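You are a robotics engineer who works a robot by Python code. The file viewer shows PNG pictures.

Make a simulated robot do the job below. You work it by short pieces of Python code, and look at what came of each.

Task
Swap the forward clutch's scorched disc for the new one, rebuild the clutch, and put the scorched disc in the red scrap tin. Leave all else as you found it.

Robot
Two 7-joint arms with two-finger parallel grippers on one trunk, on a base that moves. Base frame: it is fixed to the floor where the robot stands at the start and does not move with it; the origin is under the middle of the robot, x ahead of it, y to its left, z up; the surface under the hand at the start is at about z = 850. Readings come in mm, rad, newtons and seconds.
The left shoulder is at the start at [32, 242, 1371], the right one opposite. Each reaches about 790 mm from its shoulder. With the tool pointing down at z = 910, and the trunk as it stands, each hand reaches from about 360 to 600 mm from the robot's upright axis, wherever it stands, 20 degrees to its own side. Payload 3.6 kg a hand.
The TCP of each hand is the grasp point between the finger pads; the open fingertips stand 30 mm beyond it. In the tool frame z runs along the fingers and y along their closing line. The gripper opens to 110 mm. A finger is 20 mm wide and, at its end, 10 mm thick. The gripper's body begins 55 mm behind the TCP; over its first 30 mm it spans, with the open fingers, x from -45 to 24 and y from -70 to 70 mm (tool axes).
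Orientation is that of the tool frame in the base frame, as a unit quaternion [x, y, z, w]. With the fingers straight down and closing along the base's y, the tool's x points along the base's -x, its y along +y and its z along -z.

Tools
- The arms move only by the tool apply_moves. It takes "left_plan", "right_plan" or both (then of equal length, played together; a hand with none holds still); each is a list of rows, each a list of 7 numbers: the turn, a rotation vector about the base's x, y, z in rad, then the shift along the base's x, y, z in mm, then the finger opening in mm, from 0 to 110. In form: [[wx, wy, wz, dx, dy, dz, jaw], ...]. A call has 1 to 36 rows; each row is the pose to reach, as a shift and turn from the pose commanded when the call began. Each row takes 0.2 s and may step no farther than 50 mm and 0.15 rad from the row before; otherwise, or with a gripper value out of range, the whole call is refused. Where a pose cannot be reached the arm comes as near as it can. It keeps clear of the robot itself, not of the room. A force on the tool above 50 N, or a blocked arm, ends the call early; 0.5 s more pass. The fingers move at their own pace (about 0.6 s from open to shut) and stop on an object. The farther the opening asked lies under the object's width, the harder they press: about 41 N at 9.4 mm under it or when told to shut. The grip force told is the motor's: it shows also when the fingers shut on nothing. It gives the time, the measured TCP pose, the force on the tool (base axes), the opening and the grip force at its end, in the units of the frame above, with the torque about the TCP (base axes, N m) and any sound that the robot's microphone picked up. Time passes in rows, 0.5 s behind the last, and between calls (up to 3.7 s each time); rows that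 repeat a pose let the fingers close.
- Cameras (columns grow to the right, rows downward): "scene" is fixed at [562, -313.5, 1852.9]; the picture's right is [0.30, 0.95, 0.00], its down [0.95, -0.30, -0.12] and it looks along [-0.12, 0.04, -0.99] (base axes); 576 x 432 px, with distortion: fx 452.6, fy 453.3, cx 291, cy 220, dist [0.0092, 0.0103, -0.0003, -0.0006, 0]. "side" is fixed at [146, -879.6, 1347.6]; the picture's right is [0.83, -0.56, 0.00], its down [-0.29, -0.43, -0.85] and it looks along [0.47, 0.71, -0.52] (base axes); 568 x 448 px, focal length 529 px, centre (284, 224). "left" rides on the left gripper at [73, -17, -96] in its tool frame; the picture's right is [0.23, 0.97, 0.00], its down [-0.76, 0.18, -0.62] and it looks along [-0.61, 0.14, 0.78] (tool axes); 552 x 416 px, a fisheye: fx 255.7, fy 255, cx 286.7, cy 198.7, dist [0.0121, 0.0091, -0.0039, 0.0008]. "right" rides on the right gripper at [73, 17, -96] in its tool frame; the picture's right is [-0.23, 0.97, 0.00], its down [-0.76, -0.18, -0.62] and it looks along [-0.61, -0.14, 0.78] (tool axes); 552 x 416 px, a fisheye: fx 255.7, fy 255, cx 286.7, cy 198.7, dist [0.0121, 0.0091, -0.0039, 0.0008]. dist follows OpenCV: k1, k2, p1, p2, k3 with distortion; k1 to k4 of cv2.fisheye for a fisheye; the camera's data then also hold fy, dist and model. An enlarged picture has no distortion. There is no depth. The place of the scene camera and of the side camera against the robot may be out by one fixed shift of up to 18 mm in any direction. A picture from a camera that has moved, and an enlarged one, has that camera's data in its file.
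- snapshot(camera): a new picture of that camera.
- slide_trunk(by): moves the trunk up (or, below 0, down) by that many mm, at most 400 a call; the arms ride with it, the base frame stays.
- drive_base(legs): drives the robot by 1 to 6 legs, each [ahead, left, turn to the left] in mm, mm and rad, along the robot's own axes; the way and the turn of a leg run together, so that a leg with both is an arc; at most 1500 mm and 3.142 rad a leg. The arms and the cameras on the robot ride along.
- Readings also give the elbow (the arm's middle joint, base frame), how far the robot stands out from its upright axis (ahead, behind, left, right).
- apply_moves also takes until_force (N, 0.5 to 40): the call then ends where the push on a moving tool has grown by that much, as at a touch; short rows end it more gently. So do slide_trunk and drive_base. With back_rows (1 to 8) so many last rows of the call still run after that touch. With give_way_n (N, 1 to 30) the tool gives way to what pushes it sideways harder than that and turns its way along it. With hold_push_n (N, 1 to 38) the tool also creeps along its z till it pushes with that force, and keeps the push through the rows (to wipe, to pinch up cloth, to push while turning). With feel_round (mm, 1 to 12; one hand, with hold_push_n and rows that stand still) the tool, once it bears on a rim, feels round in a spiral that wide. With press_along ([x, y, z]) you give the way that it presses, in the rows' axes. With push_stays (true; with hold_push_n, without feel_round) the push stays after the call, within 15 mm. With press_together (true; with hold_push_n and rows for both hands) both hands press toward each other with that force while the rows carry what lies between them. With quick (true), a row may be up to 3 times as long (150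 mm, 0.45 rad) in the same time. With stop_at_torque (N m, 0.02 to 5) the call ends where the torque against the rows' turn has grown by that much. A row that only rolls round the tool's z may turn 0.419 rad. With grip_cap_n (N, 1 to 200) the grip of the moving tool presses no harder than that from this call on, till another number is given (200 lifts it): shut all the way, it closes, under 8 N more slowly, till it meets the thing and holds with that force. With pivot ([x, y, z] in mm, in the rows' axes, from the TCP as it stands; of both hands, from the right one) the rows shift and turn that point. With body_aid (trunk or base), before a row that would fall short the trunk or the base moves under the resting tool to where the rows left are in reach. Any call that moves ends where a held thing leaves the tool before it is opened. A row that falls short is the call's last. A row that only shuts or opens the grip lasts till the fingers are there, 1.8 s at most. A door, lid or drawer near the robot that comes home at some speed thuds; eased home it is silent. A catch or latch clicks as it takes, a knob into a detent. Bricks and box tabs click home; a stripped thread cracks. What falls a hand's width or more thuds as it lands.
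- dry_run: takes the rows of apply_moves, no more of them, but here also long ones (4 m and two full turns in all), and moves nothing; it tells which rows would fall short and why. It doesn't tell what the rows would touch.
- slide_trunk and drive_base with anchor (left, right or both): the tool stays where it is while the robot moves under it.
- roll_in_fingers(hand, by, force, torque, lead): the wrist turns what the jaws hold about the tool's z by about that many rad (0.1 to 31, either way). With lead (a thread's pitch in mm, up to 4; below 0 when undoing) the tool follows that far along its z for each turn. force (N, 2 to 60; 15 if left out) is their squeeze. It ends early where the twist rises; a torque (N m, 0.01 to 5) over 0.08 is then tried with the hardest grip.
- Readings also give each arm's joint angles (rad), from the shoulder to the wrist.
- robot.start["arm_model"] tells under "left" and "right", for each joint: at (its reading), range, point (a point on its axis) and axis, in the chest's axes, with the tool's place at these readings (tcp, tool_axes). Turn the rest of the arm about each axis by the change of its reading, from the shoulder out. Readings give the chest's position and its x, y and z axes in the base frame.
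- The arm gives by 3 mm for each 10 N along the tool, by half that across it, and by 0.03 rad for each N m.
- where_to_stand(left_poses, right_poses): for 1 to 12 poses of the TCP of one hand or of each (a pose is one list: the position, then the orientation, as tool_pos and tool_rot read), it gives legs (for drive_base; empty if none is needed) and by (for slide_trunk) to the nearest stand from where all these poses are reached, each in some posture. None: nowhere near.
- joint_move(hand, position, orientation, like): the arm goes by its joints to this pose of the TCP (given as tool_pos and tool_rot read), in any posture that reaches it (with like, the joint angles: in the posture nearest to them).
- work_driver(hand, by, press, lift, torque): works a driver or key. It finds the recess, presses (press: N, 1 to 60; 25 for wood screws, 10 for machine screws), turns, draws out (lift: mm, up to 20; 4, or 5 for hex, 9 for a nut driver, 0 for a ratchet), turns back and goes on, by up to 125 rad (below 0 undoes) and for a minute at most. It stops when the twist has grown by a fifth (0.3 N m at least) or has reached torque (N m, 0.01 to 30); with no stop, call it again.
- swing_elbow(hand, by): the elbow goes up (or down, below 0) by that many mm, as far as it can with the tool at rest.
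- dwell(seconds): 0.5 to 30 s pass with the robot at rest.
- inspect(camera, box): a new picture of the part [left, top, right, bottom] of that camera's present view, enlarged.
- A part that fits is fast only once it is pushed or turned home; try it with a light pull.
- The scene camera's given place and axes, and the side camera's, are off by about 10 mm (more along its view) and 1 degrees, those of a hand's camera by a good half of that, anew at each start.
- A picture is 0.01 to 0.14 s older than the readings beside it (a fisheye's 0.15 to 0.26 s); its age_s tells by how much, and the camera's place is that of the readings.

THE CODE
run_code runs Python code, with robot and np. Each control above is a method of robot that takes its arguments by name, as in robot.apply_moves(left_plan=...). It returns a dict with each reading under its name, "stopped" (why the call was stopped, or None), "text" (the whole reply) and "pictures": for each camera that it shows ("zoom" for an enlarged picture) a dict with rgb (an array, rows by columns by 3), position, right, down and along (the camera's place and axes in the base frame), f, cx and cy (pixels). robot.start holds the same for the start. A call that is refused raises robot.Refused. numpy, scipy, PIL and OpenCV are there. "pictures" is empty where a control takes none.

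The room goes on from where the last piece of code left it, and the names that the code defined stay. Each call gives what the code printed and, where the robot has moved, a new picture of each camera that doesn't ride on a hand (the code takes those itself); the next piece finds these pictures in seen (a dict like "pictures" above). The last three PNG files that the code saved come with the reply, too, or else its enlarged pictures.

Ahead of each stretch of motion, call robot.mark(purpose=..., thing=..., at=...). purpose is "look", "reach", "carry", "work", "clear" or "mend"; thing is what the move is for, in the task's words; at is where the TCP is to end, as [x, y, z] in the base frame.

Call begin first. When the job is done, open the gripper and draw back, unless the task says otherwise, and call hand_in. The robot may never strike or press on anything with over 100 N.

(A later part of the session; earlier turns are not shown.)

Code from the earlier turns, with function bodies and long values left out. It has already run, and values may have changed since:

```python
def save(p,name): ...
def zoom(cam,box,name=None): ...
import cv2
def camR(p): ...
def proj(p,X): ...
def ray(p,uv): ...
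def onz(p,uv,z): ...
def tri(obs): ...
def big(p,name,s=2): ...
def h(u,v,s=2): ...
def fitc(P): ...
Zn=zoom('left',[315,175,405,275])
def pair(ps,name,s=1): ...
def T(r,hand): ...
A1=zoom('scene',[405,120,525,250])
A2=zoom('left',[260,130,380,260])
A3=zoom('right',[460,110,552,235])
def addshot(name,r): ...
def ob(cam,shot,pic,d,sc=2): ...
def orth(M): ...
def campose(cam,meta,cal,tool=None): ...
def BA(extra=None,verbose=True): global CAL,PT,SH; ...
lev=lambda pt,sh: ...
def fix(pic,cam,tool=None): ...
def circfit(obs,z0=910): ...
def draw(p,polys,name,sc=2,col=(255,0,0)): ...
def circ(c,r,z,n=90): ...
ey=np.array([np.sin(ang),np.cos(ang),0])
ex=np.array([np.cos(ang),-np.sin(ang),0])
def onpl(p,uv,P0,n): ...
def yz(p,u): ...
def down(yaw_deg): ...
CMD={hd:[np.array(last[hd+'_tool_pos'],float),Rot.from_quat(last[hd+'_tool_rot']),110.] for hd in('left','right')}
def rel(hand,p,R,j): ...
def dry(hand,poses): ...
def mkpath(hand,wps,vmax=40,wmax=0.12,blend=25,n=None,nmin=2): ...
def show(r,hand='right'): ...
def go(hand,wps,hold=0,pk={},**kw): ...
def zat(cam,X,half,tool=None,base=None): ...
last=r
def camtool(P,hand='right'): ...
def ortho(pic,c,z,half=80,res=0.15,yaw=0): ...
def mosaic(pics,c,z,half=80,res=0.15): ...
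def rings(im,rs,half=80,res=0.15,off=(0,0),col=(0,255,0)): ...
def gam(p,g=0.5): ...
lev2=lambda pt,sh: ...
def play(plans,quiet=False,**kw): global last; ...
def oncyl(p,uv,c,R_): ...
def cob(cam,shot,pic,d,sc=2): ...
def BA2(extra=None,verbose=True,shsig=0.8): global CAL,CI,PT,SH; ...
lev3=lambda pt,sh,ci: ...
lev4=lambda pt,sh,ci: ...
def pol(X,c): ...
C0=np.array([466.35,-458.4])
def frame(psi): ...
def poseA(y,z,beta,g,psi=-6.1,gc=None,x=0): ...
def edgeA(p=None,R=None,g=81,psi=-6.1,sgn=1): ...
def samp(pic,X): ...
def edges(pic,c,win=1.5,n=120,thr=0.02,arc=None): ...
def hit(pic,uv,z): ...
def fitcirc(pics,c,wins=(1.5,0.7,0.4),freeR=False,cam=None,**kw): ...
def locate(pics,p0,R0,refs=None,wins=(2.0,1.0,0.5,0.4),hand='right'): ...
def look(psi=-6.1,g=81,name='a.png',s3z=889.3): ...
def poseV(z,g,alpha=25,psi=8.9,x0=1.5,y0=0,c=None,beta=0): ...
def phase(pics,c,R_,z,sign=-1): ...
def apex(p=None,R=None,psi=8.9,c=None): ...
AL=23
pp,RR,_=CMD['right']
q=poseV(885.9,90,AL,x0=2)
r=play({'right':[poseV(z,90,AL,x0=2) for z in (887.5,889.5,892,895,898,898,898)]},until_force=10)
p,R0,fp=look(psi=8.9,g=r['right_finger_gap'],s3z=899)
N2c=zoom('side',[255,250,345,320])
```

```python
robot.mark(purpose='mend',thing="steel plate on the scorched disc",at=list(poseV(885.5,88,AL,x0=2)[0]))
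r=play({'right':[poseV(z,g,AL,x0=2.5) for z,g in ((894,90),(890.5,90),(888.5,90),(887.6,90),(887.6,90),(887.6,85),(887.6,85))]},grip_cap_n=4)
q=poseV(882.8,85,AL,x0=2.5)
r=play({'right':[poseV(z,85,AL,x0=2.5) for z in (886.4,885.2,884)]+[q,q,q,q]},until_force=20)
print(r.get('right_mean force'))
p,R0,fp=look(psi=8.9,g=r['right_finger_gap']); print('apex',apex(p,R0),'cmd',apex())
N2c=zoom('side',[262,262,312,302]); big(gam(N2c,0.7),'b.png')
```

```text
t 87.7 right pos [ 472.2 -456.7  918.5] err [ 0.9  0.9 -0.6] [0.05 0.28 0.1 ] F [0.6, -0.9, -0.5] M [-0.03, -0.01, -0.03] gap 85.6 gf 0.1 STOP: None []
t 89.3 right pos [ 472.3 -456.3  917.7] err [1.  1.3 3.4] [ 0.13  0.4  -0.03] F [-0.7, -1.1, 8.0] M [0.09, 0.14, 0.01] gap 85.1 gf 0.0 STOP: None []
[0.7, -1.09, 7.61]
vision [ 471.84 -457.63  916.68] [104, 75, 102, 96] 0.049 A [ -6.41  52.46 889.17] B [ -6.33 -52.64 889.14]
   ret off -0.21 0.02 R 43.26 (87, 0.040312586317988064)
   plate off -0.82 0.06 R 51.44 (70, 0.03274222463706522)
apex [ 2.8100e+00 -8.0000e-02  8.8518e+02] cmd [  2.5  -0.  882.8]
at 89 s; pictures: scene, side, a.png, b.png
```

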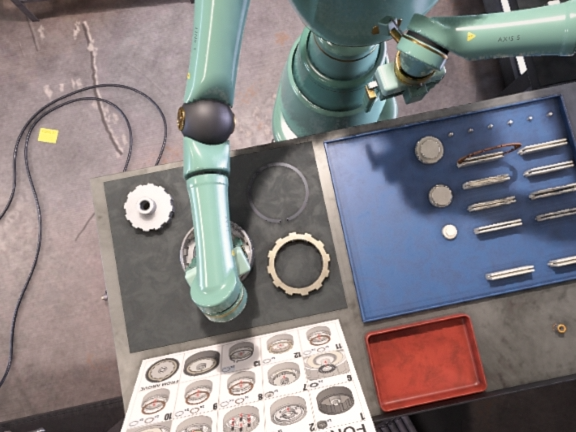

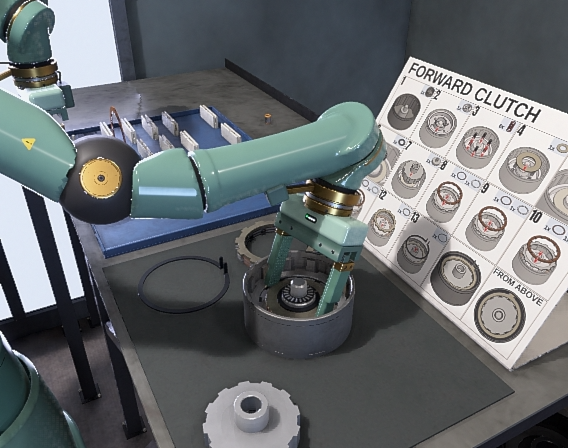

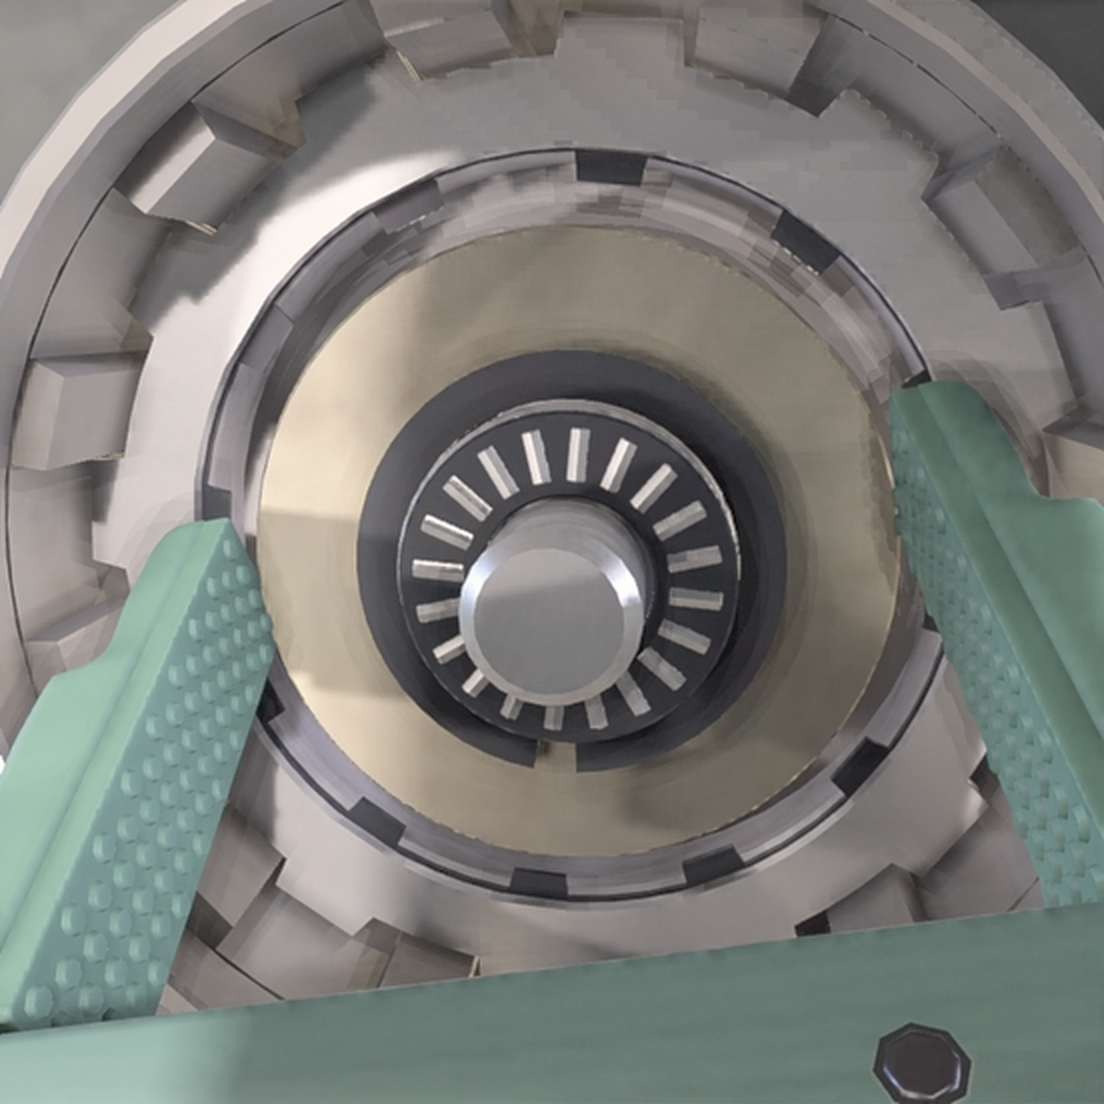

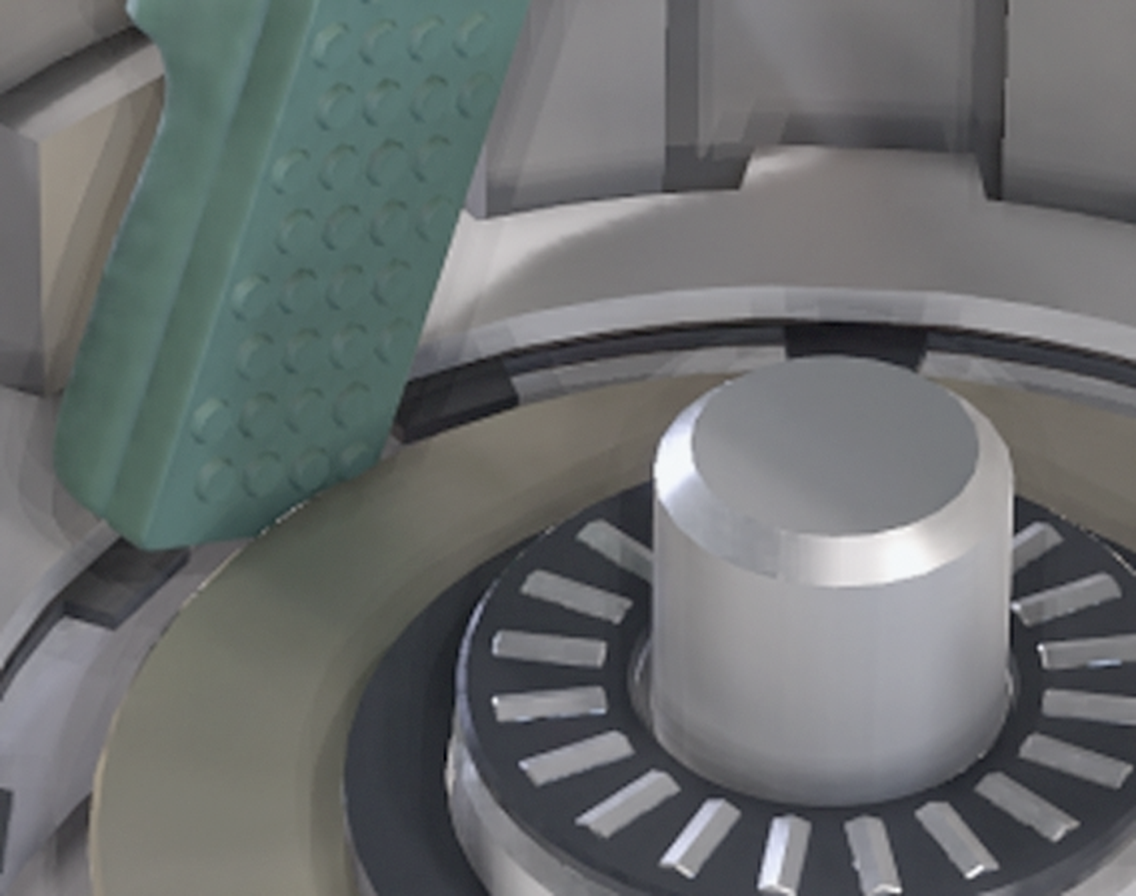

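```python
q=poseV(884.0,88.2,AL,x0=2.5)
r=play({'right':[poseV(884.0,85,AL,x0=2.5),q,q]},grip_cap_n=12)
print(r.get('right_mean force'))
p,R0,fp=look(psi=8.9,g=r['right_finger_gap'],name=None); print('apex',apex(p,R0),'cmd',apex())
if r['right_finger_gap']<87.7:
    robot.mark(purpose='carry',thing="steel plate on the scorched disc",at=[322,-443,882])
    r=play({'right':[poseV(z,88.2,AL,x0=2.5) for z in (886,888,891,894,897,897,897)]},until_force=14)
    print(r.get('right_mean force'))
    p,R0,fp=look(psi=8.9,g=r['right_finger_gap'],s3z=900); print('apex',apex(p,R0),'cmd',apex())
N2c=zoom('side',[255,250,345,320]); big(gam(N2c,0.7),'b.png')
```

```text
t 90.0 right pos [ 471.9 -455.   917.3] err [0.6 2.6 1.8] [-0.04  0.02  0.12] F [0.7, -2.2, 4.2] M [0.06, 0.06, 0.03] gap 86.2 gf 0.1 STOP: None []
[0.18, -1.83, 4.16]
vision [ 471.51 -456.88  916.72] [103, 88, 107, 94] 0.006 A [ -6.52  53.82 889.2 ] B [ -6.37 -52.38 889.06]
   ret off -0.23 0.77 R 43.27 (94, 0.051252976926619453)
   plate off -0.24 0.31 R 52.29 (45, 0.048543968258513814)
apex [2.7500e+00 7.4000e-01 8.8521e+02] cmd [  2.5  -0.  884. ]
t 91.6 right pos [ 472.  -456.6  929.3] err [0.7 1.  0.8] [-0.17 -0.1   0.03] F [1.0, -1.1, -1.5] M [0.01, -0.07, 0.0] gap 86.2 gf 0.1 STOP: None []
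[0.94, -0.94, -1.34]
vision [ 471.26 -457.13  928.72] [94, 67, 105, 92] 0.005 A [ -6.66  53.51 900.94] B [ -6.67 -52.69 901.26]
   ret off -0.2 0.67 R 43.3 (126, 0.040003658993494895)
   plate off -0.71 0.33 R 52.07 (50, 0.04171602751777925)
apex [2.540e+00 4.000e-01 8.972e+02] cmd [  2.5  -0.  897. ]
at 92 s; pictures: scene, side, a.png, b.png
```

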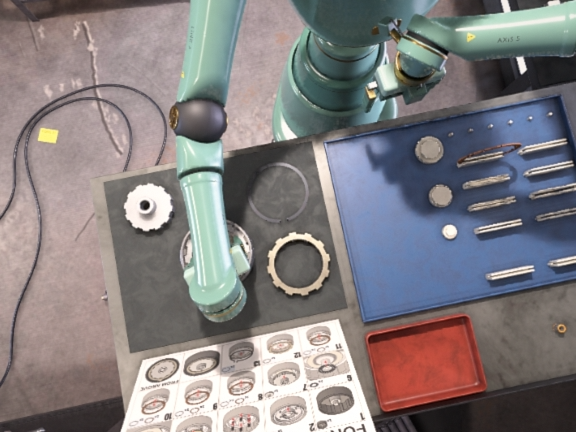

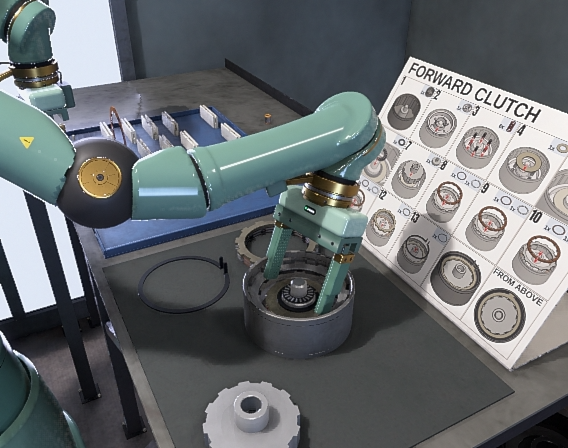

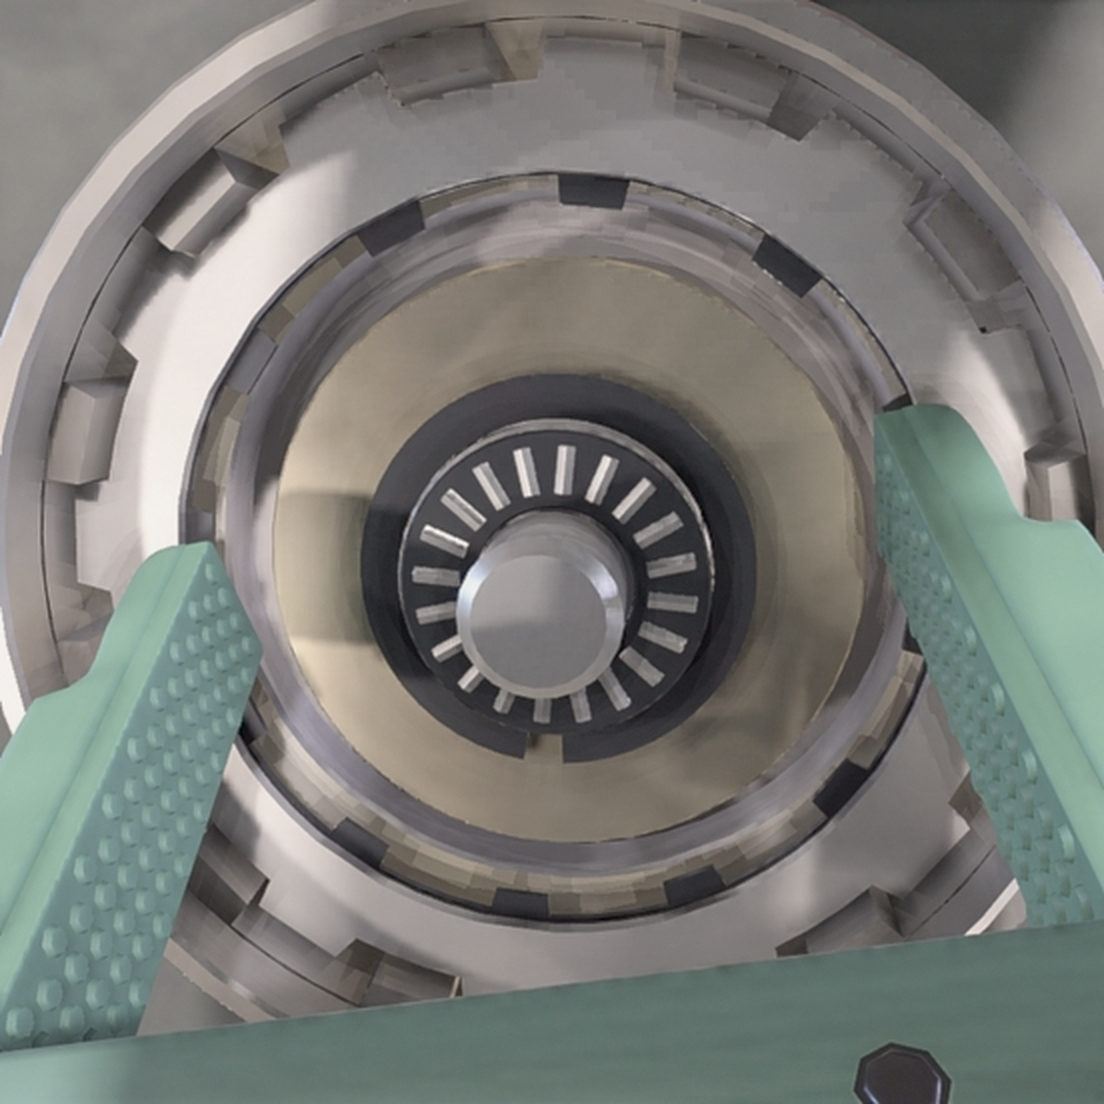

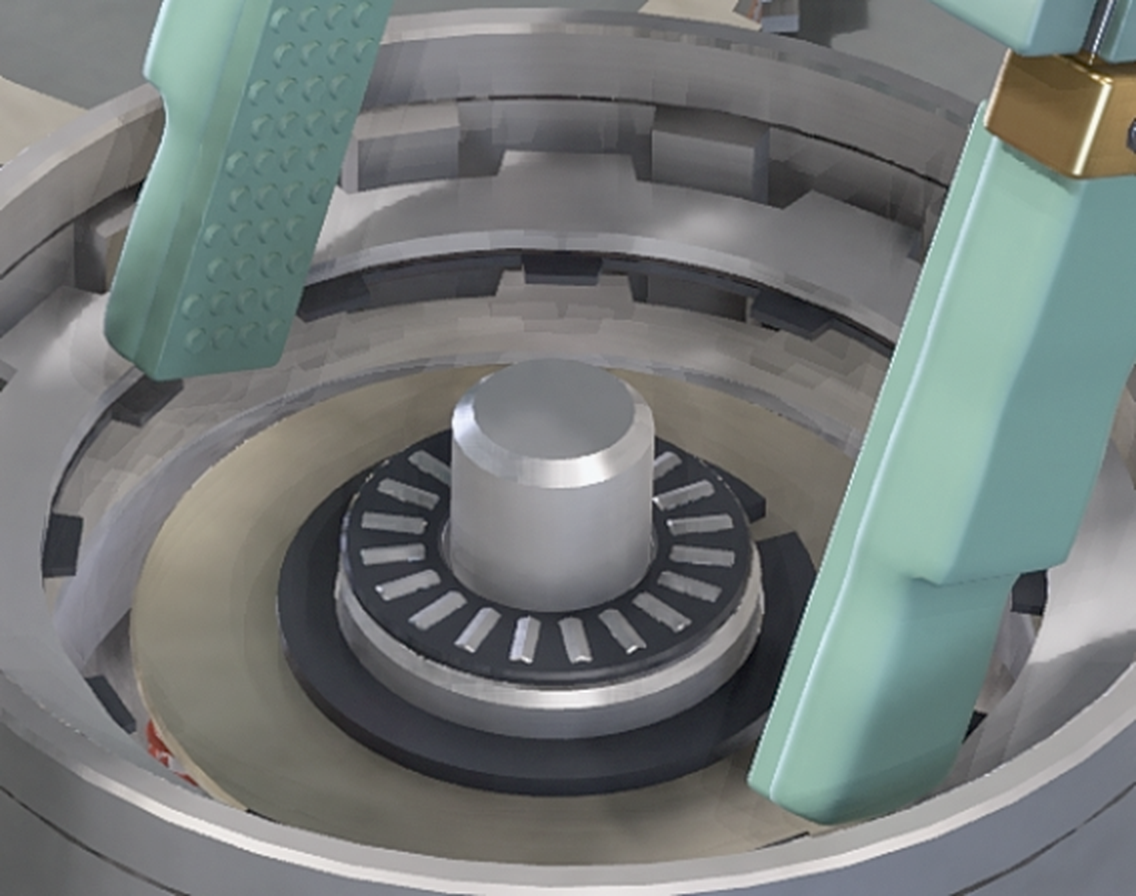

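```python
sc=fix(seen['scene'],'scene')
for cB in ([322,-443],[326,-440]):
    cB=np.array(cB,float)
    dry('right',[poseV(928,88.2,AL,x0=2.5),poseV(928,88.2,AL,x0=2.5,c=cB),poseV(852,88.2,AL,x0=2.5,c=cB)])
Zm=zoom('scene',[100,140,320,300]); zm=fix(Zm,'scene')
draw(zm,[circ([324,-441],67,852),circ([323,-574.6],51,878),circ([372,-299],68,853),circ(C0,73,852)],'a.png')
```

```text
right hand would fall short: row 2 (row 2: joint 5, 6 at its end (1 is at the shoulder); short by 99.0 mm and 0.0 rad; another posture of the arm reaches the last pose; with body_aid the robot looks for a place from which the rows are in reach)
right hand would fall short: row 2 (row 2: joint 5, 6 at its end (1 is at the shoulder); short by 97.0 mm and 0.0 rad; another posture of the arm reaches the last pose; with body_aid the robot looks for a place from which the rows are in reach)
at 92 s; pictures: scene, side, a.png
```

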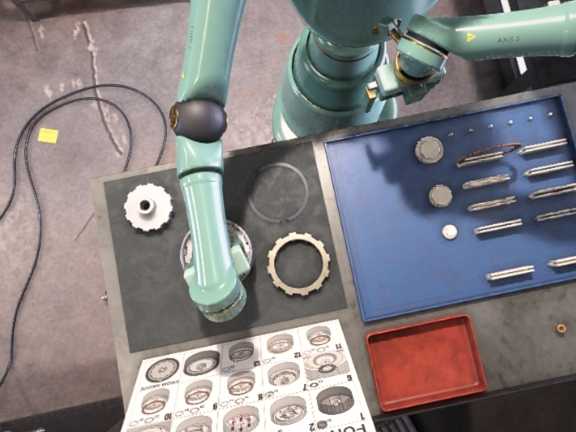

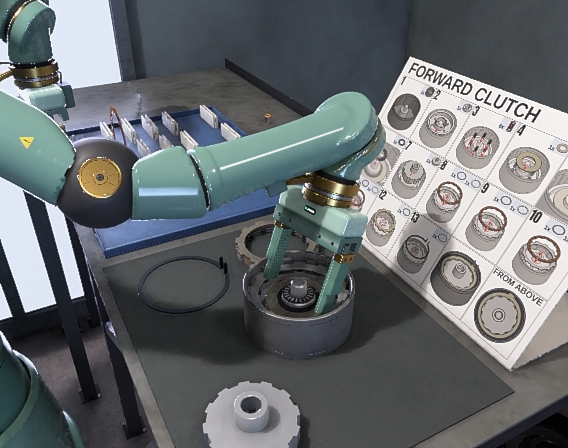

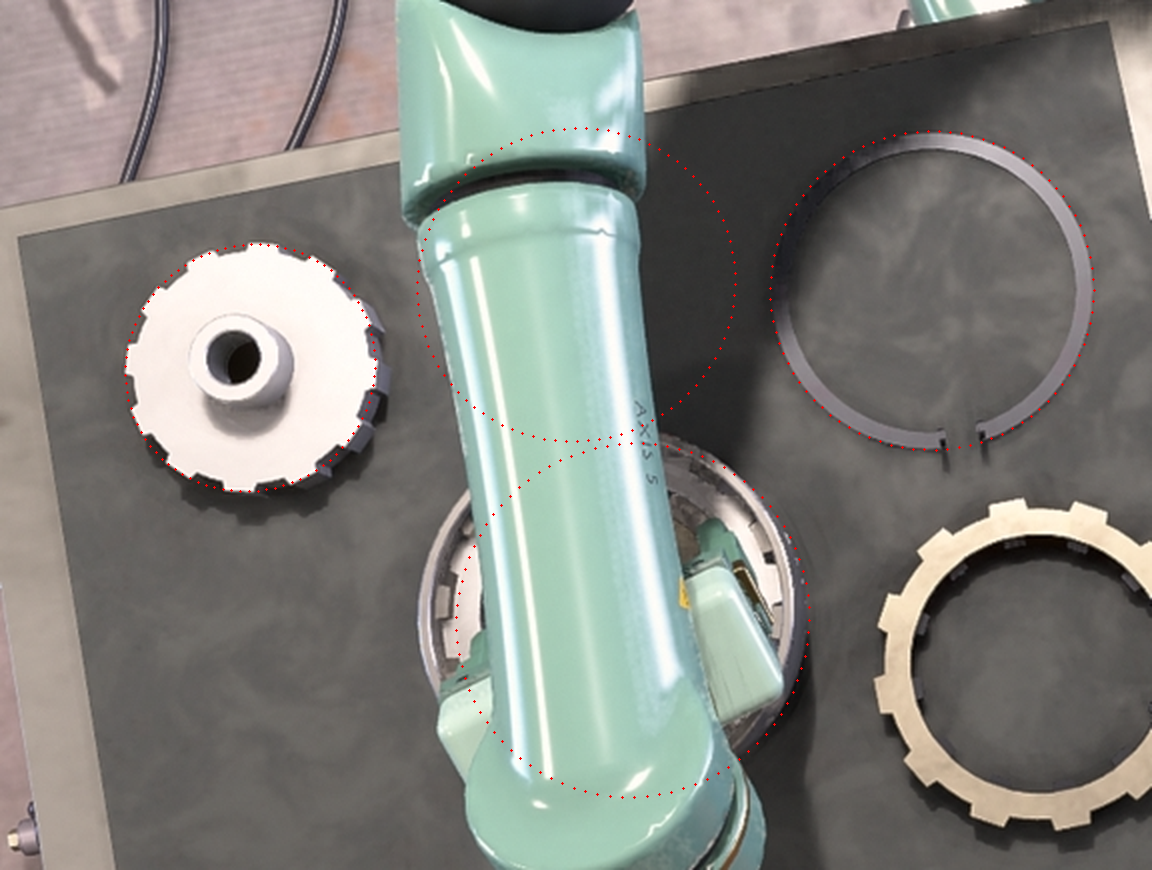

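```python
for cB,ps in (([470,-612],8.9),([465,-612],-21.1),([465,-612],38.9),([560,-100],8.9),([520,-98],8.9),([470,-92],8.9),([520,-98],38.9)):
    cB=np.array(cB,float); print(cB,ps)
    dry('right',[poseV(928,88.2,AL,x0=2.5),poseV(928,88.2,AL,x0=2.5,c=(cB+C0)/2,psi=(ps+8.9)/2),poseV(928,88.2,AL,x0=2.5,c=cB,psi=ps),poseV(853,88.2,AL,x0=2.5,c=cB,psi=ps)])
```

```text
[ 470. -612.] 8.9
right hand would fall short: row 3, 4 (row 3: the arm is stretched; short by 46.0 mm and 0.0 rad; the last pose is in reach with the trunk moved by -100.0 mm; with body_aid the robot looks for a place from which the rows are in reach)
[ 465. -612.] -21.1
right hand would fall short: row 3, 4 (row 3: the arm is stretched; short by 66.0 mm and 0.227 rad; the last pose is in reach with the trunk moved by -150.0 mm; with body_aid the robot looks for a place from which the rows are in reach)
[ 465. -612.] 38.9
right hand would fall short: row 4 (row 4: the arm is stretched; short by 26.0 mm and 0.0 rad; the last pose is in reach with the trunk moved by -150.0 mm; with body_aid the robot looks for a place from which the rows are in reach)
[ 560. -100.] 8.9
right hand would fall short: row 3, 4 (row 3: the arm is stretched; short by 47.0 mm and 0.0 rad; the last pose is in reach with the trunk moved by -200.0 mm; with body_aid the robot looks for a place from which the rows are in reach)
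[520. -98.] 8.9
right hand would fall short: row 4 (row 4: the arm is stretched; short by 19.0 mm and 0.0 rad; the last pose is in reach with the trunk moved by -100.0 mm; with body_aid the robot looks for a place from which the rows are in reach)
[470. -92.] 8.9
right hand would fall short: row 2, 3 (row 2: joint 5, 6 at its end (1 is at the shoulder); short by 99.0 mm and 0.0 rad; another posture of the arm reaches the last pose; with body_aid the robot looks for a place from which the rows are in reach)
[520. -98.] 38.9
right hand would fall short: row 4 (row 4: the arm is stretched; short by 6.0 mm and 0.0 rad; the last pose is in reach with the trunk moved by -100.0 mm; with body_aid the robot looks for a place from which the rows are in reach)
at 92 s; pictures: scene, side
```

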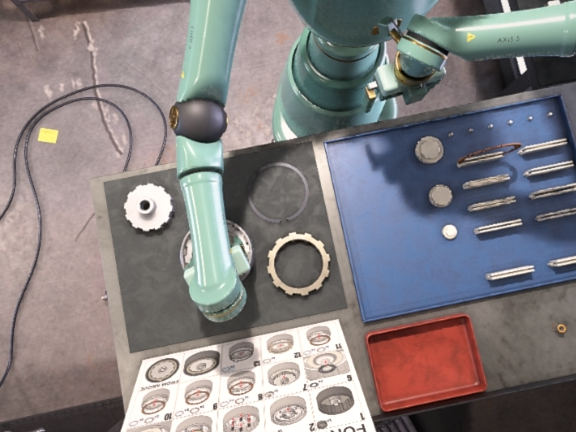

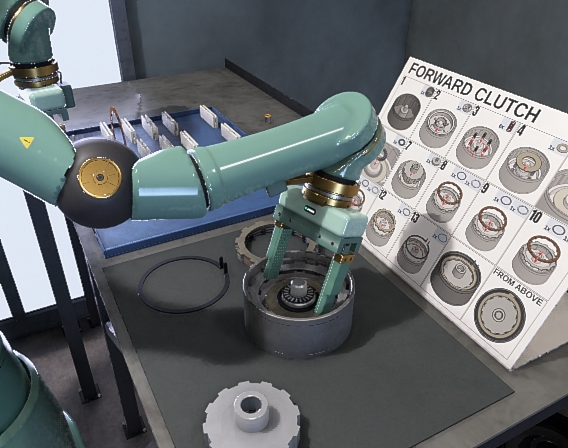

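```python
def tryB(cB,ps,mid):
    wps=[poseV(927,88.2,AL,x0=2.5),poseV(927,88.2,AL,x0=2.5,c=np.array([500,-315.]),psi=mid),poseV(890,88.2,AL,x0=2.5,c=np.array([cB[0]+3,-200.]),psi=(mid+ps)/2+5),poseV(878,88.2,AL,x0=2.5,c=cB+[0,-8],psi=ps),poseV(854,88.2,AL,x0=2.5,c=cB,psi=ps)]
    ps_=mkpath('right',wps,vmax=22,wmax=0.08,blend=8); print(len(ps_)); dry('right',ps_[-36:]); return ps_
for cB,ps,mid in (([495,-97],38.9,20),([480,-95],68.9,35),([495,-97],68.9,35)):
    print(cB,ps); tryB(np.array(cB,float),ps,mid)
```

```text
[495, -97] 38.9
24
every row is in reach
[480, -95] 68.9
25
every row is in reach
[495, -97] 68.9
25
every row is in reach
at 92 s; pictures: scene, side
```

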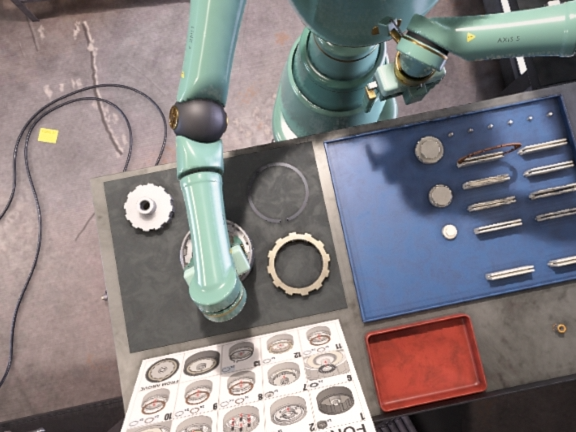

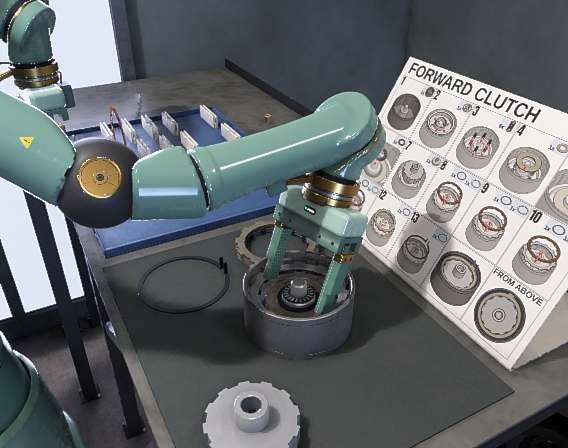

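```python
cB=np.array([495,-97.])
robot.mark(purpose='carry',thing="scorched disc with the steel plate on it",at=list(poseV(856,88.2,AL,x0=2.5,c=cB,psi=38.9)[0]))
r=play({'right':[poseV(z,88.2,AL,x0=2.5,y0=-0.3) for z in (900,904,909,914,919,924,928)]},until_force=8)
N2c=zat('side',[*C0,925],68); big(gam(N2c,0.7),'b.png')
```

```text
t 93.4 right pos [ 471.  -456.1  960.1] err [-0.4  1.8  0.6] [-0.19 -0.1  -0.08] F [0.0, 0.3, -1.1] M [-0.02, -0.01, 0.01] gap 86.5 gf 0.3 STOP: None []
at 93 s; pictures: scene, side, b.png
```

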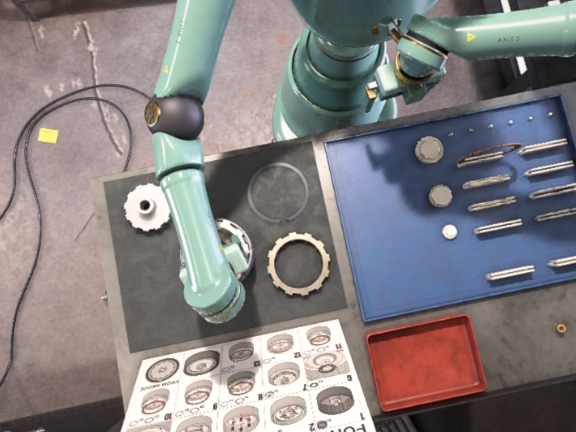

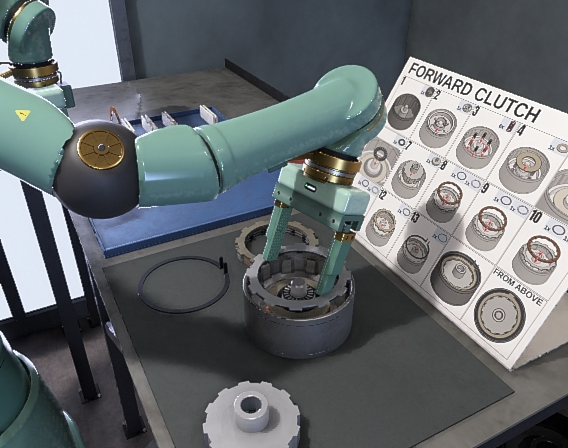

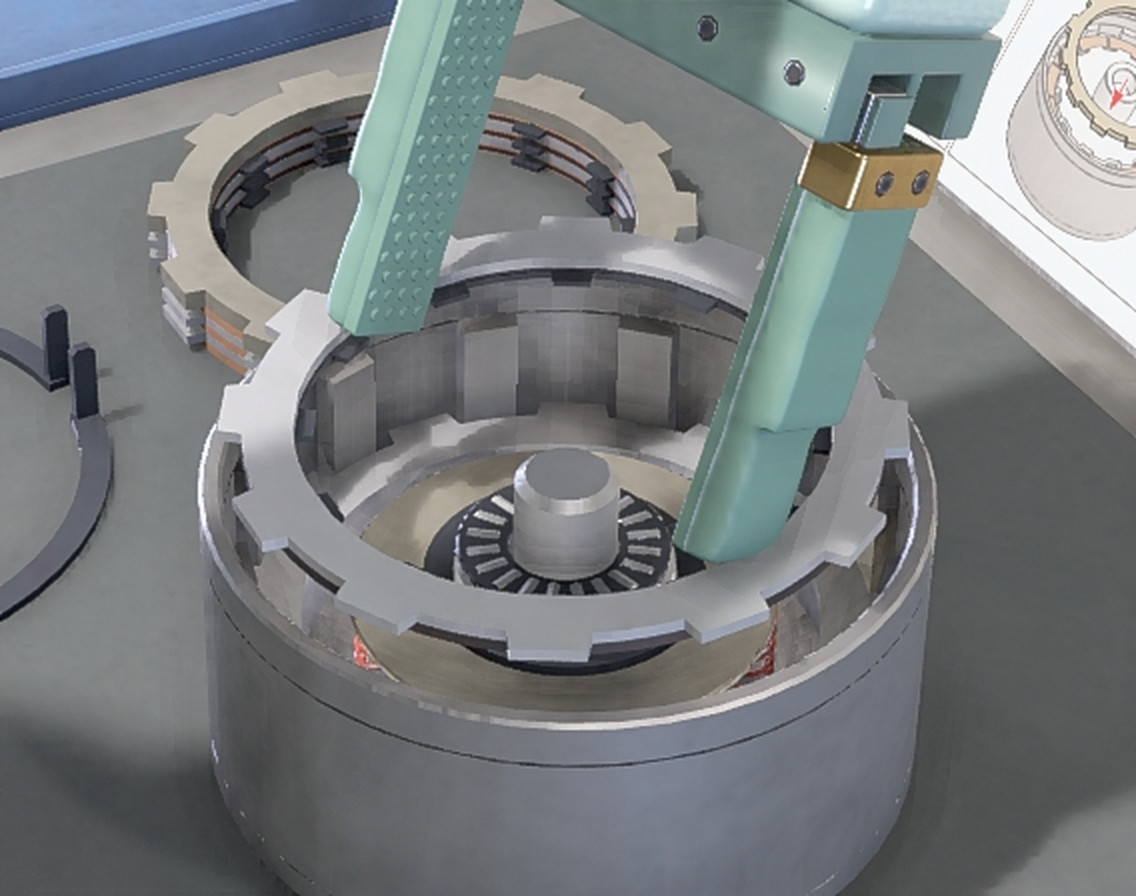

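```python
p,R0,fp=look(psi=8.9,g=86.5,s3z=932); print('apex',apex(p,R0))
zz=fix(N2c,'side')
for nm,us in (('lug',[(509,651),(590,653)]),('inner',[(295,420),(560,258),(560,596),(833,430)])):
    print(nm,[[pol(onz(zz,h(*u),z),C0)[0] for u in us] for z in (930,931,932,933)])
a=zat('right',[*(C0+frame(8.9)[1][:2]*-50),930],35,T(last,'right'));b=zat('right',[*(C0+frame(8.9)[1][:2]*50),930],35,T(last,'right')); pair([gam(a,.6),gam(b,.6)],'b.png',1.4)
```

```text
vision [ 470.92 -457.35  958.58] [91, 46, 99, 104] 0.044 A [ -7.17  53.47 930.8 ] B [ -6.99 -53.03 931.15]
   ret off -0.18 0.65 R 43.29 (113, 0.03164055630754348)
   plate off -0.46 0.09 R 52.2 (41, 0.050068359335043056)
apex [2.1200e+00 2.3000e-01 9.2706e+02]
lug [[66.61, 66.0], [67.73, 67.13], [68.85, 68.26], [69.97, 69.39]]
inner [[53.51, 57.11, 50.51, 51.42], [53.4, 55.68, 51.68, 51.29], [53.33, 54.26, 52.85, 51.19], [53.28, 52.83, 54.02, 51.12]]
at 93 s; pictures: a.png, b.png
```

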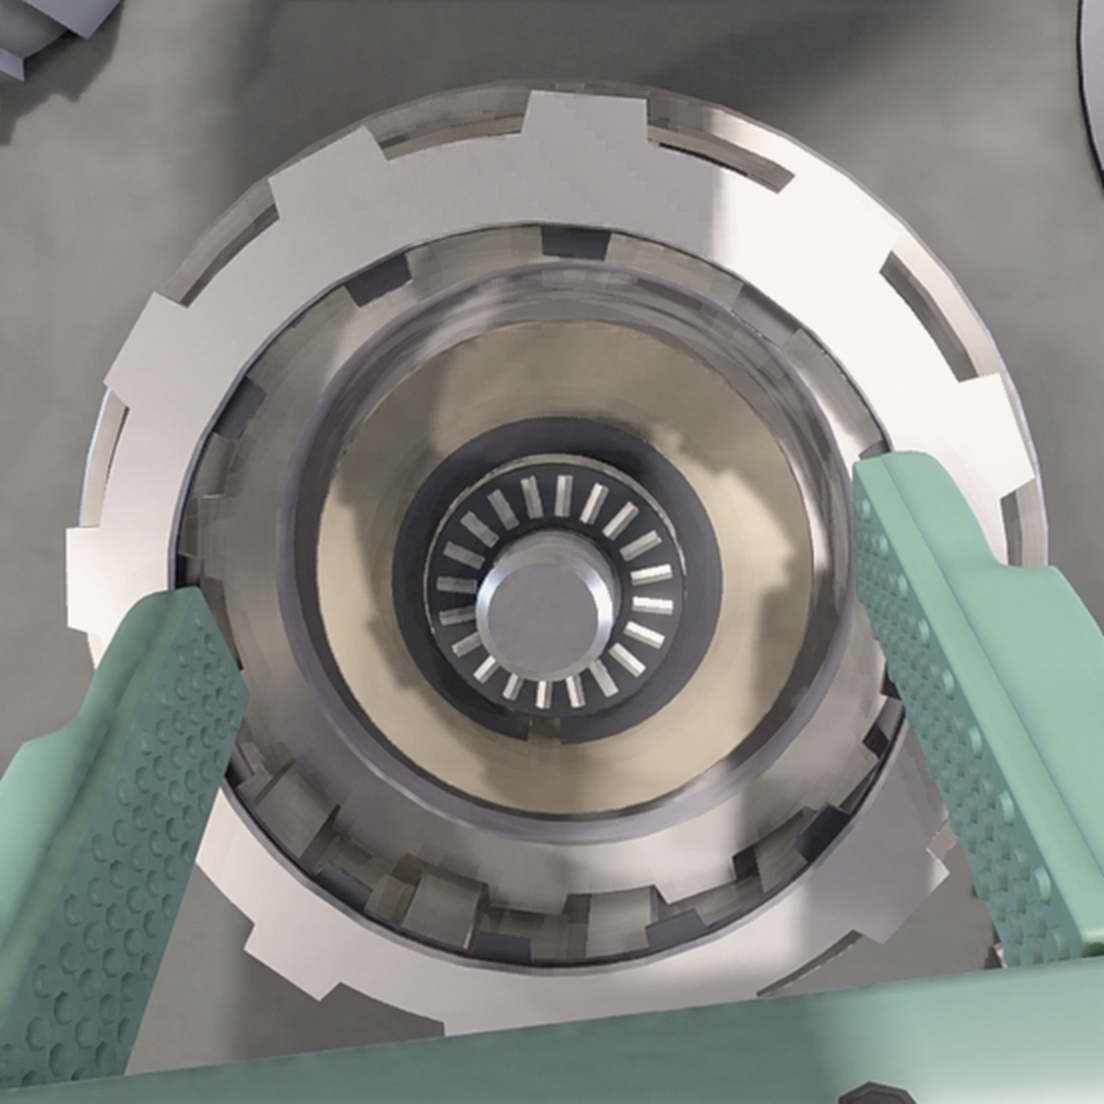

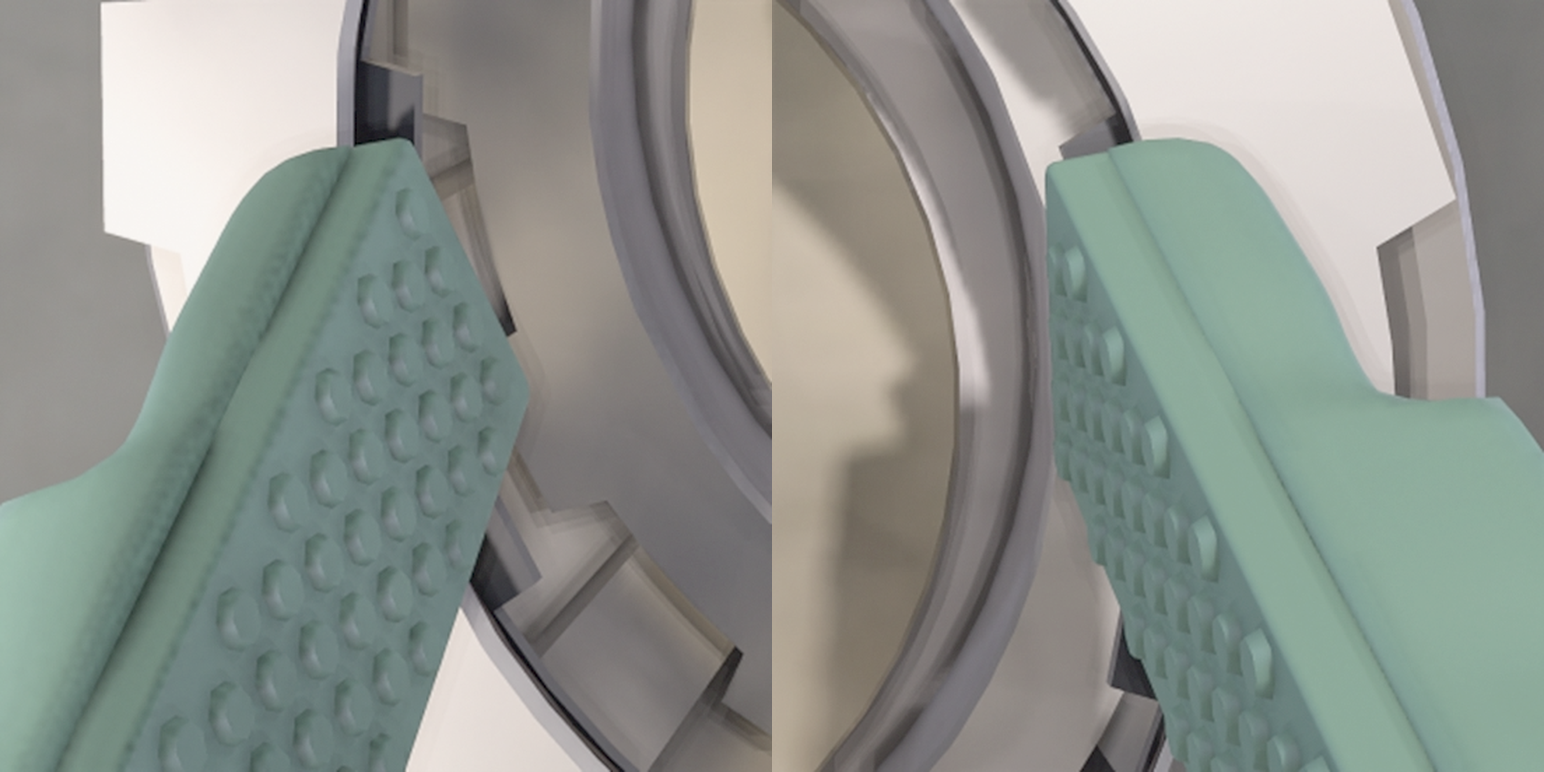

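```python
G_=88.2
wps=[poseV(928,G_,AL,x0=2.5,c=np.array([500,-315.]),psi=20),poseV(892,G_,AL,x0=2.5,c=np.array([498,-200.]),psi=34),poseV(880,G_,AL,x0=2.5,c=cB+[0,-8],psi=38.9),poseV(863,G_,AL,x0=2.5,c=cB,psi=38.9)]
r=go('right',wps,pk=dict(vmax=22,wmax=0.08,blend=8))
r=play({'right':[poseV(z,G_,AL,x0=2.5,c=cB,psi=38.9) for z in (861,859,857.5,856,854.5,853,851.5,850)]},until_force=3)
print(apex(psi=38.9,c=cB),r['right_elbow'])
N2c=zat('side',[*cB,865],55); big(gam(N2c,0.7),'b.png',1)
a=zat('right',[*cB,858],120,T(last,'right')); big(gam(a,.7),'a.png')
S3_=zoom('scene',[175,215,260,295]); big(gam(S3_,0.7),'c.png')
```

```text
t 98.4 right pos [498.2 -93.4 894.5] err [-0.7  0.4 -0. ] [-0.11  0.08 -0.03] F [0.6, -0.4, -0.6] M [0.02, 0.01, 0.04] gap 86.6 gf 0.1 STOP: None []
t 100.4 right pos [499.8 -93.1 887. ] err [0.9 0.7 0. ] [-0.02  0.23  0.05] F [-0.5, 0.5, 0.7] M [0.06, 0.14, -0.03] gap 86.6 gf 0.1 STOP: stopped in row 8 (right hand): the force on the tool changed by as much as was asked; the commanded pose now lies on the row's line, as far along as the tool got []
[  2.5   -0.   855.48] [303.8, -181.2, 1102.1]
at 100 s; pictures: scene, side, b.png, a.png, c.png
```

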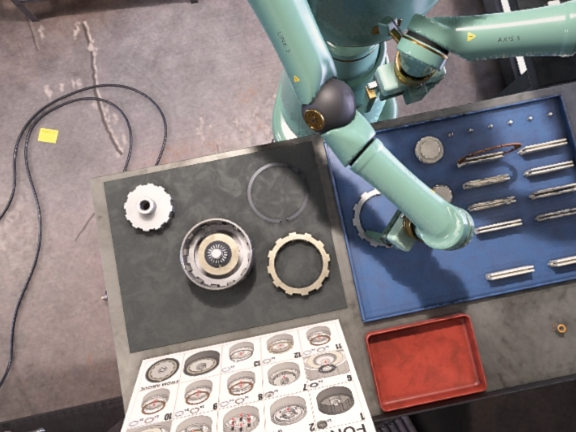

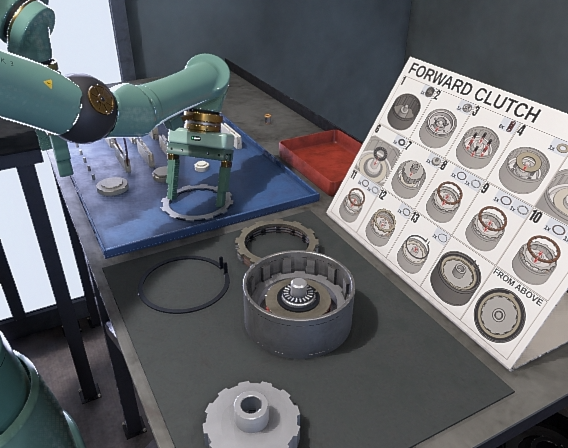

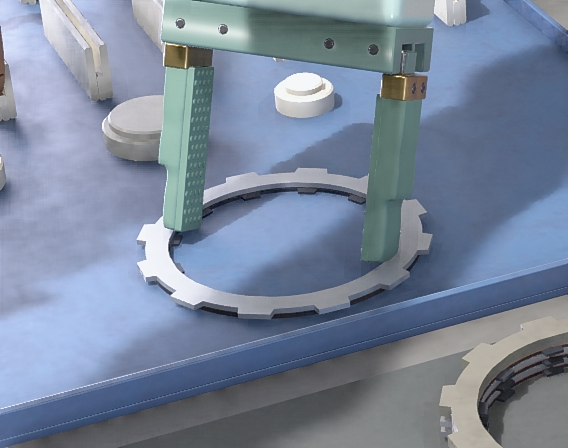

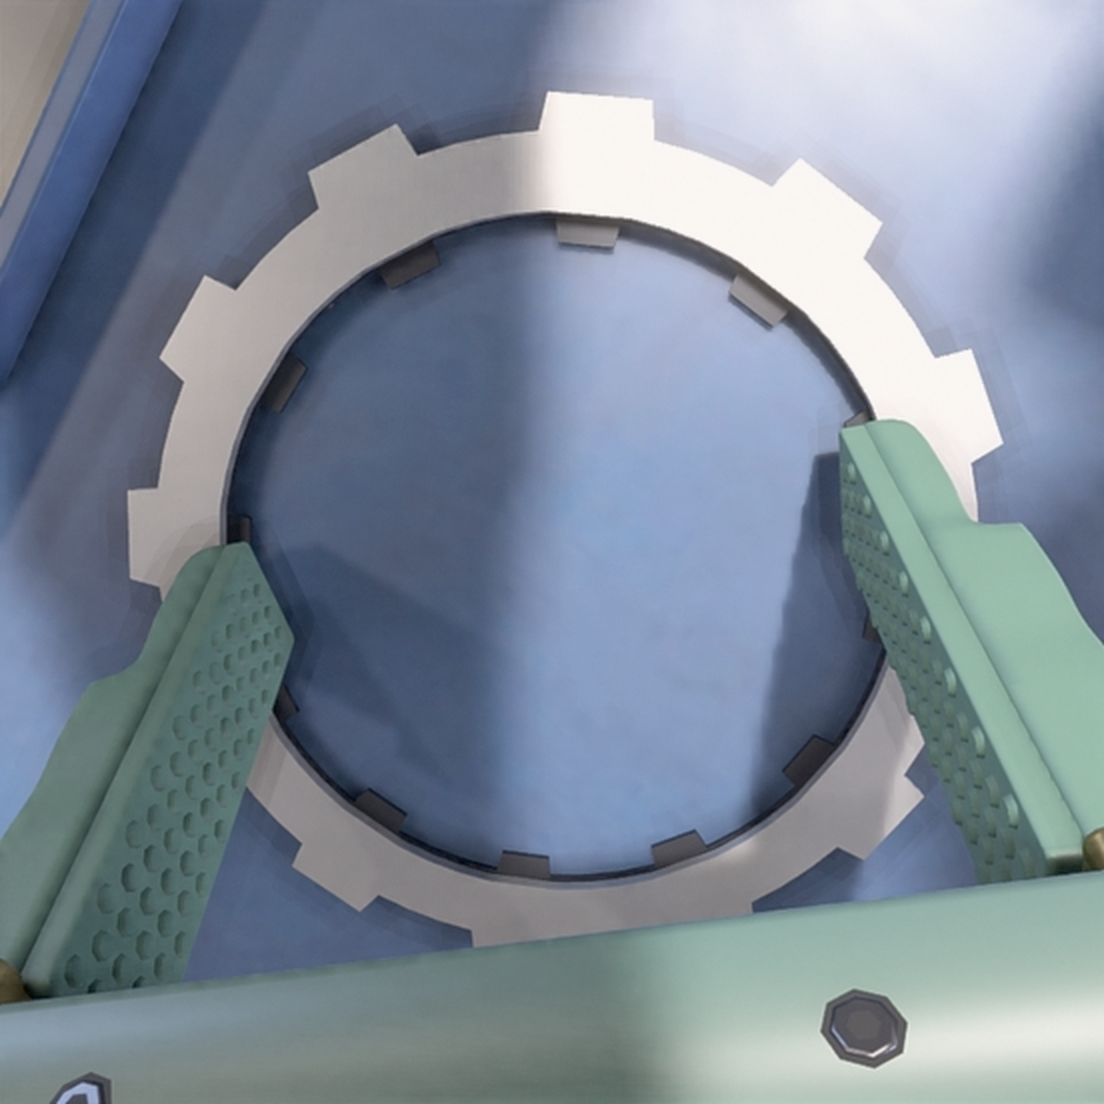

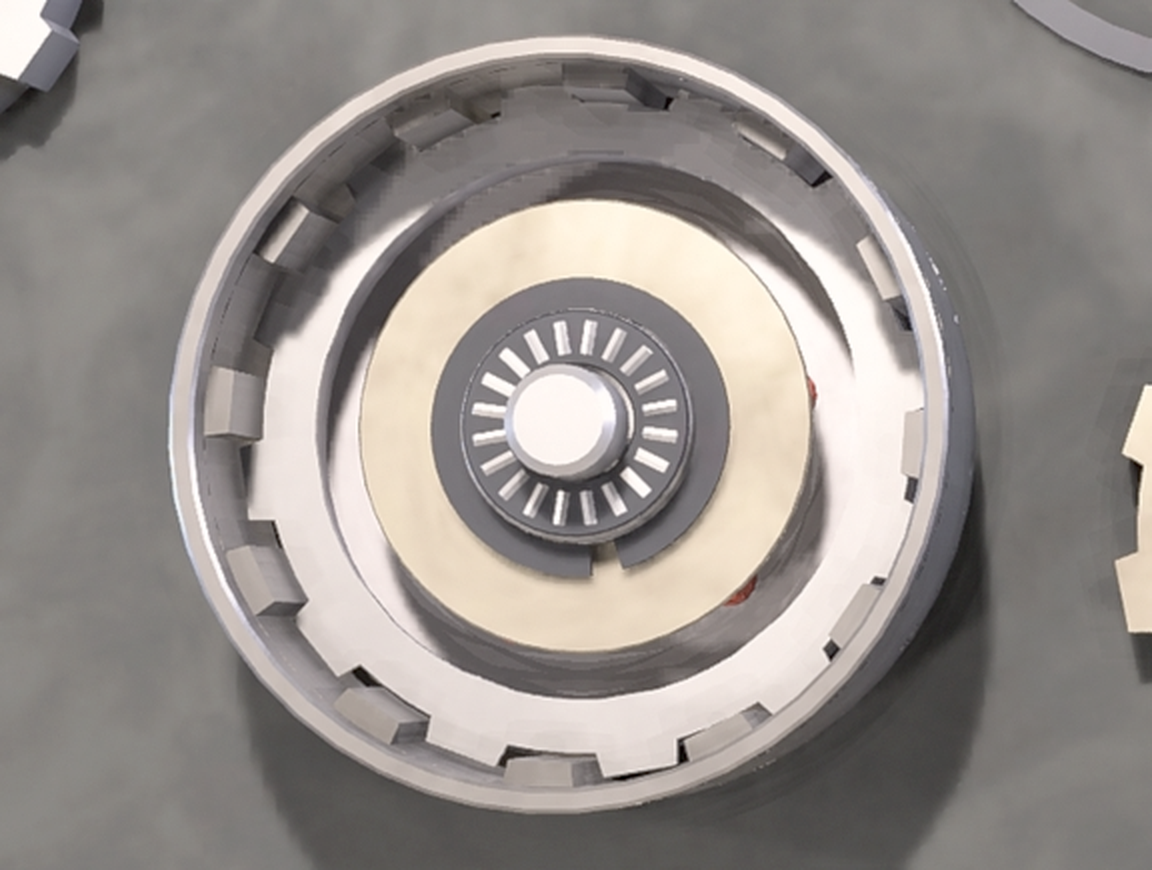

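```python
big(gam(dict(rgb=cv2.resize(robot.start['pictures']['scene']['rgb'][0:130,440:576],None,fx=4,fy=4,interpolation=cv2.INTER_CUBIC)),0.5),'a.png',1)
Q1=zoom('scene',[450,130,530,180]); big(gam(Q1,0.8),'b.png')
Q2=zoom('side',[0,60,110,200]); big(gam(Q2,0.5),'c.png',1)
tL0=SH[('s0','left')][:2]; tR0=SH[('s0','right')][:2]
a1,a2,a3,zn=fix(A1,'scene'),fix(A2,'left',tL0),fix(A3,'right',tR0),fix(Zn,'left',tL0)
G=[tri([(a2,h(616,686)),(a3,h(692,622)),(a1,h(530,272))]),tri([(a2,h(680,824)),(a3,h(866,690)),(a1,h(597,239))]),tri([(a2,h(827,962)),(a3,h(1095,740)),(a1,h(701,205))]),tri([(a2,h(1013,1050)),(a1,h(817,174))])]
for g in G: print(g[0].round(1),g[1],round(g[0]@ex,1),round(g[0]@ey,1))
print(last['left_joint angles'],last['left_elbow'])
```

```text
[433.5  78.4 912.4] [0.6, 0.4, 0.9] 423.2 122.2
[434.5  86.4 944.2] [0.1, 0.1, 0.1] 423.5 130.3
[437.3 108.8 966.9] [0.6, 0.4, 0.2] 423.9 152.8
[440.  139.4 977.1] [0.5, 0.5] 423.6 183.5
[1.747, 0.066, -1.937, 2.04, 1.901, -1.429, 2.381] [363.7, 235.3, 1292.9]
at 100 s; pictures: a.png, b.png, c.png
```

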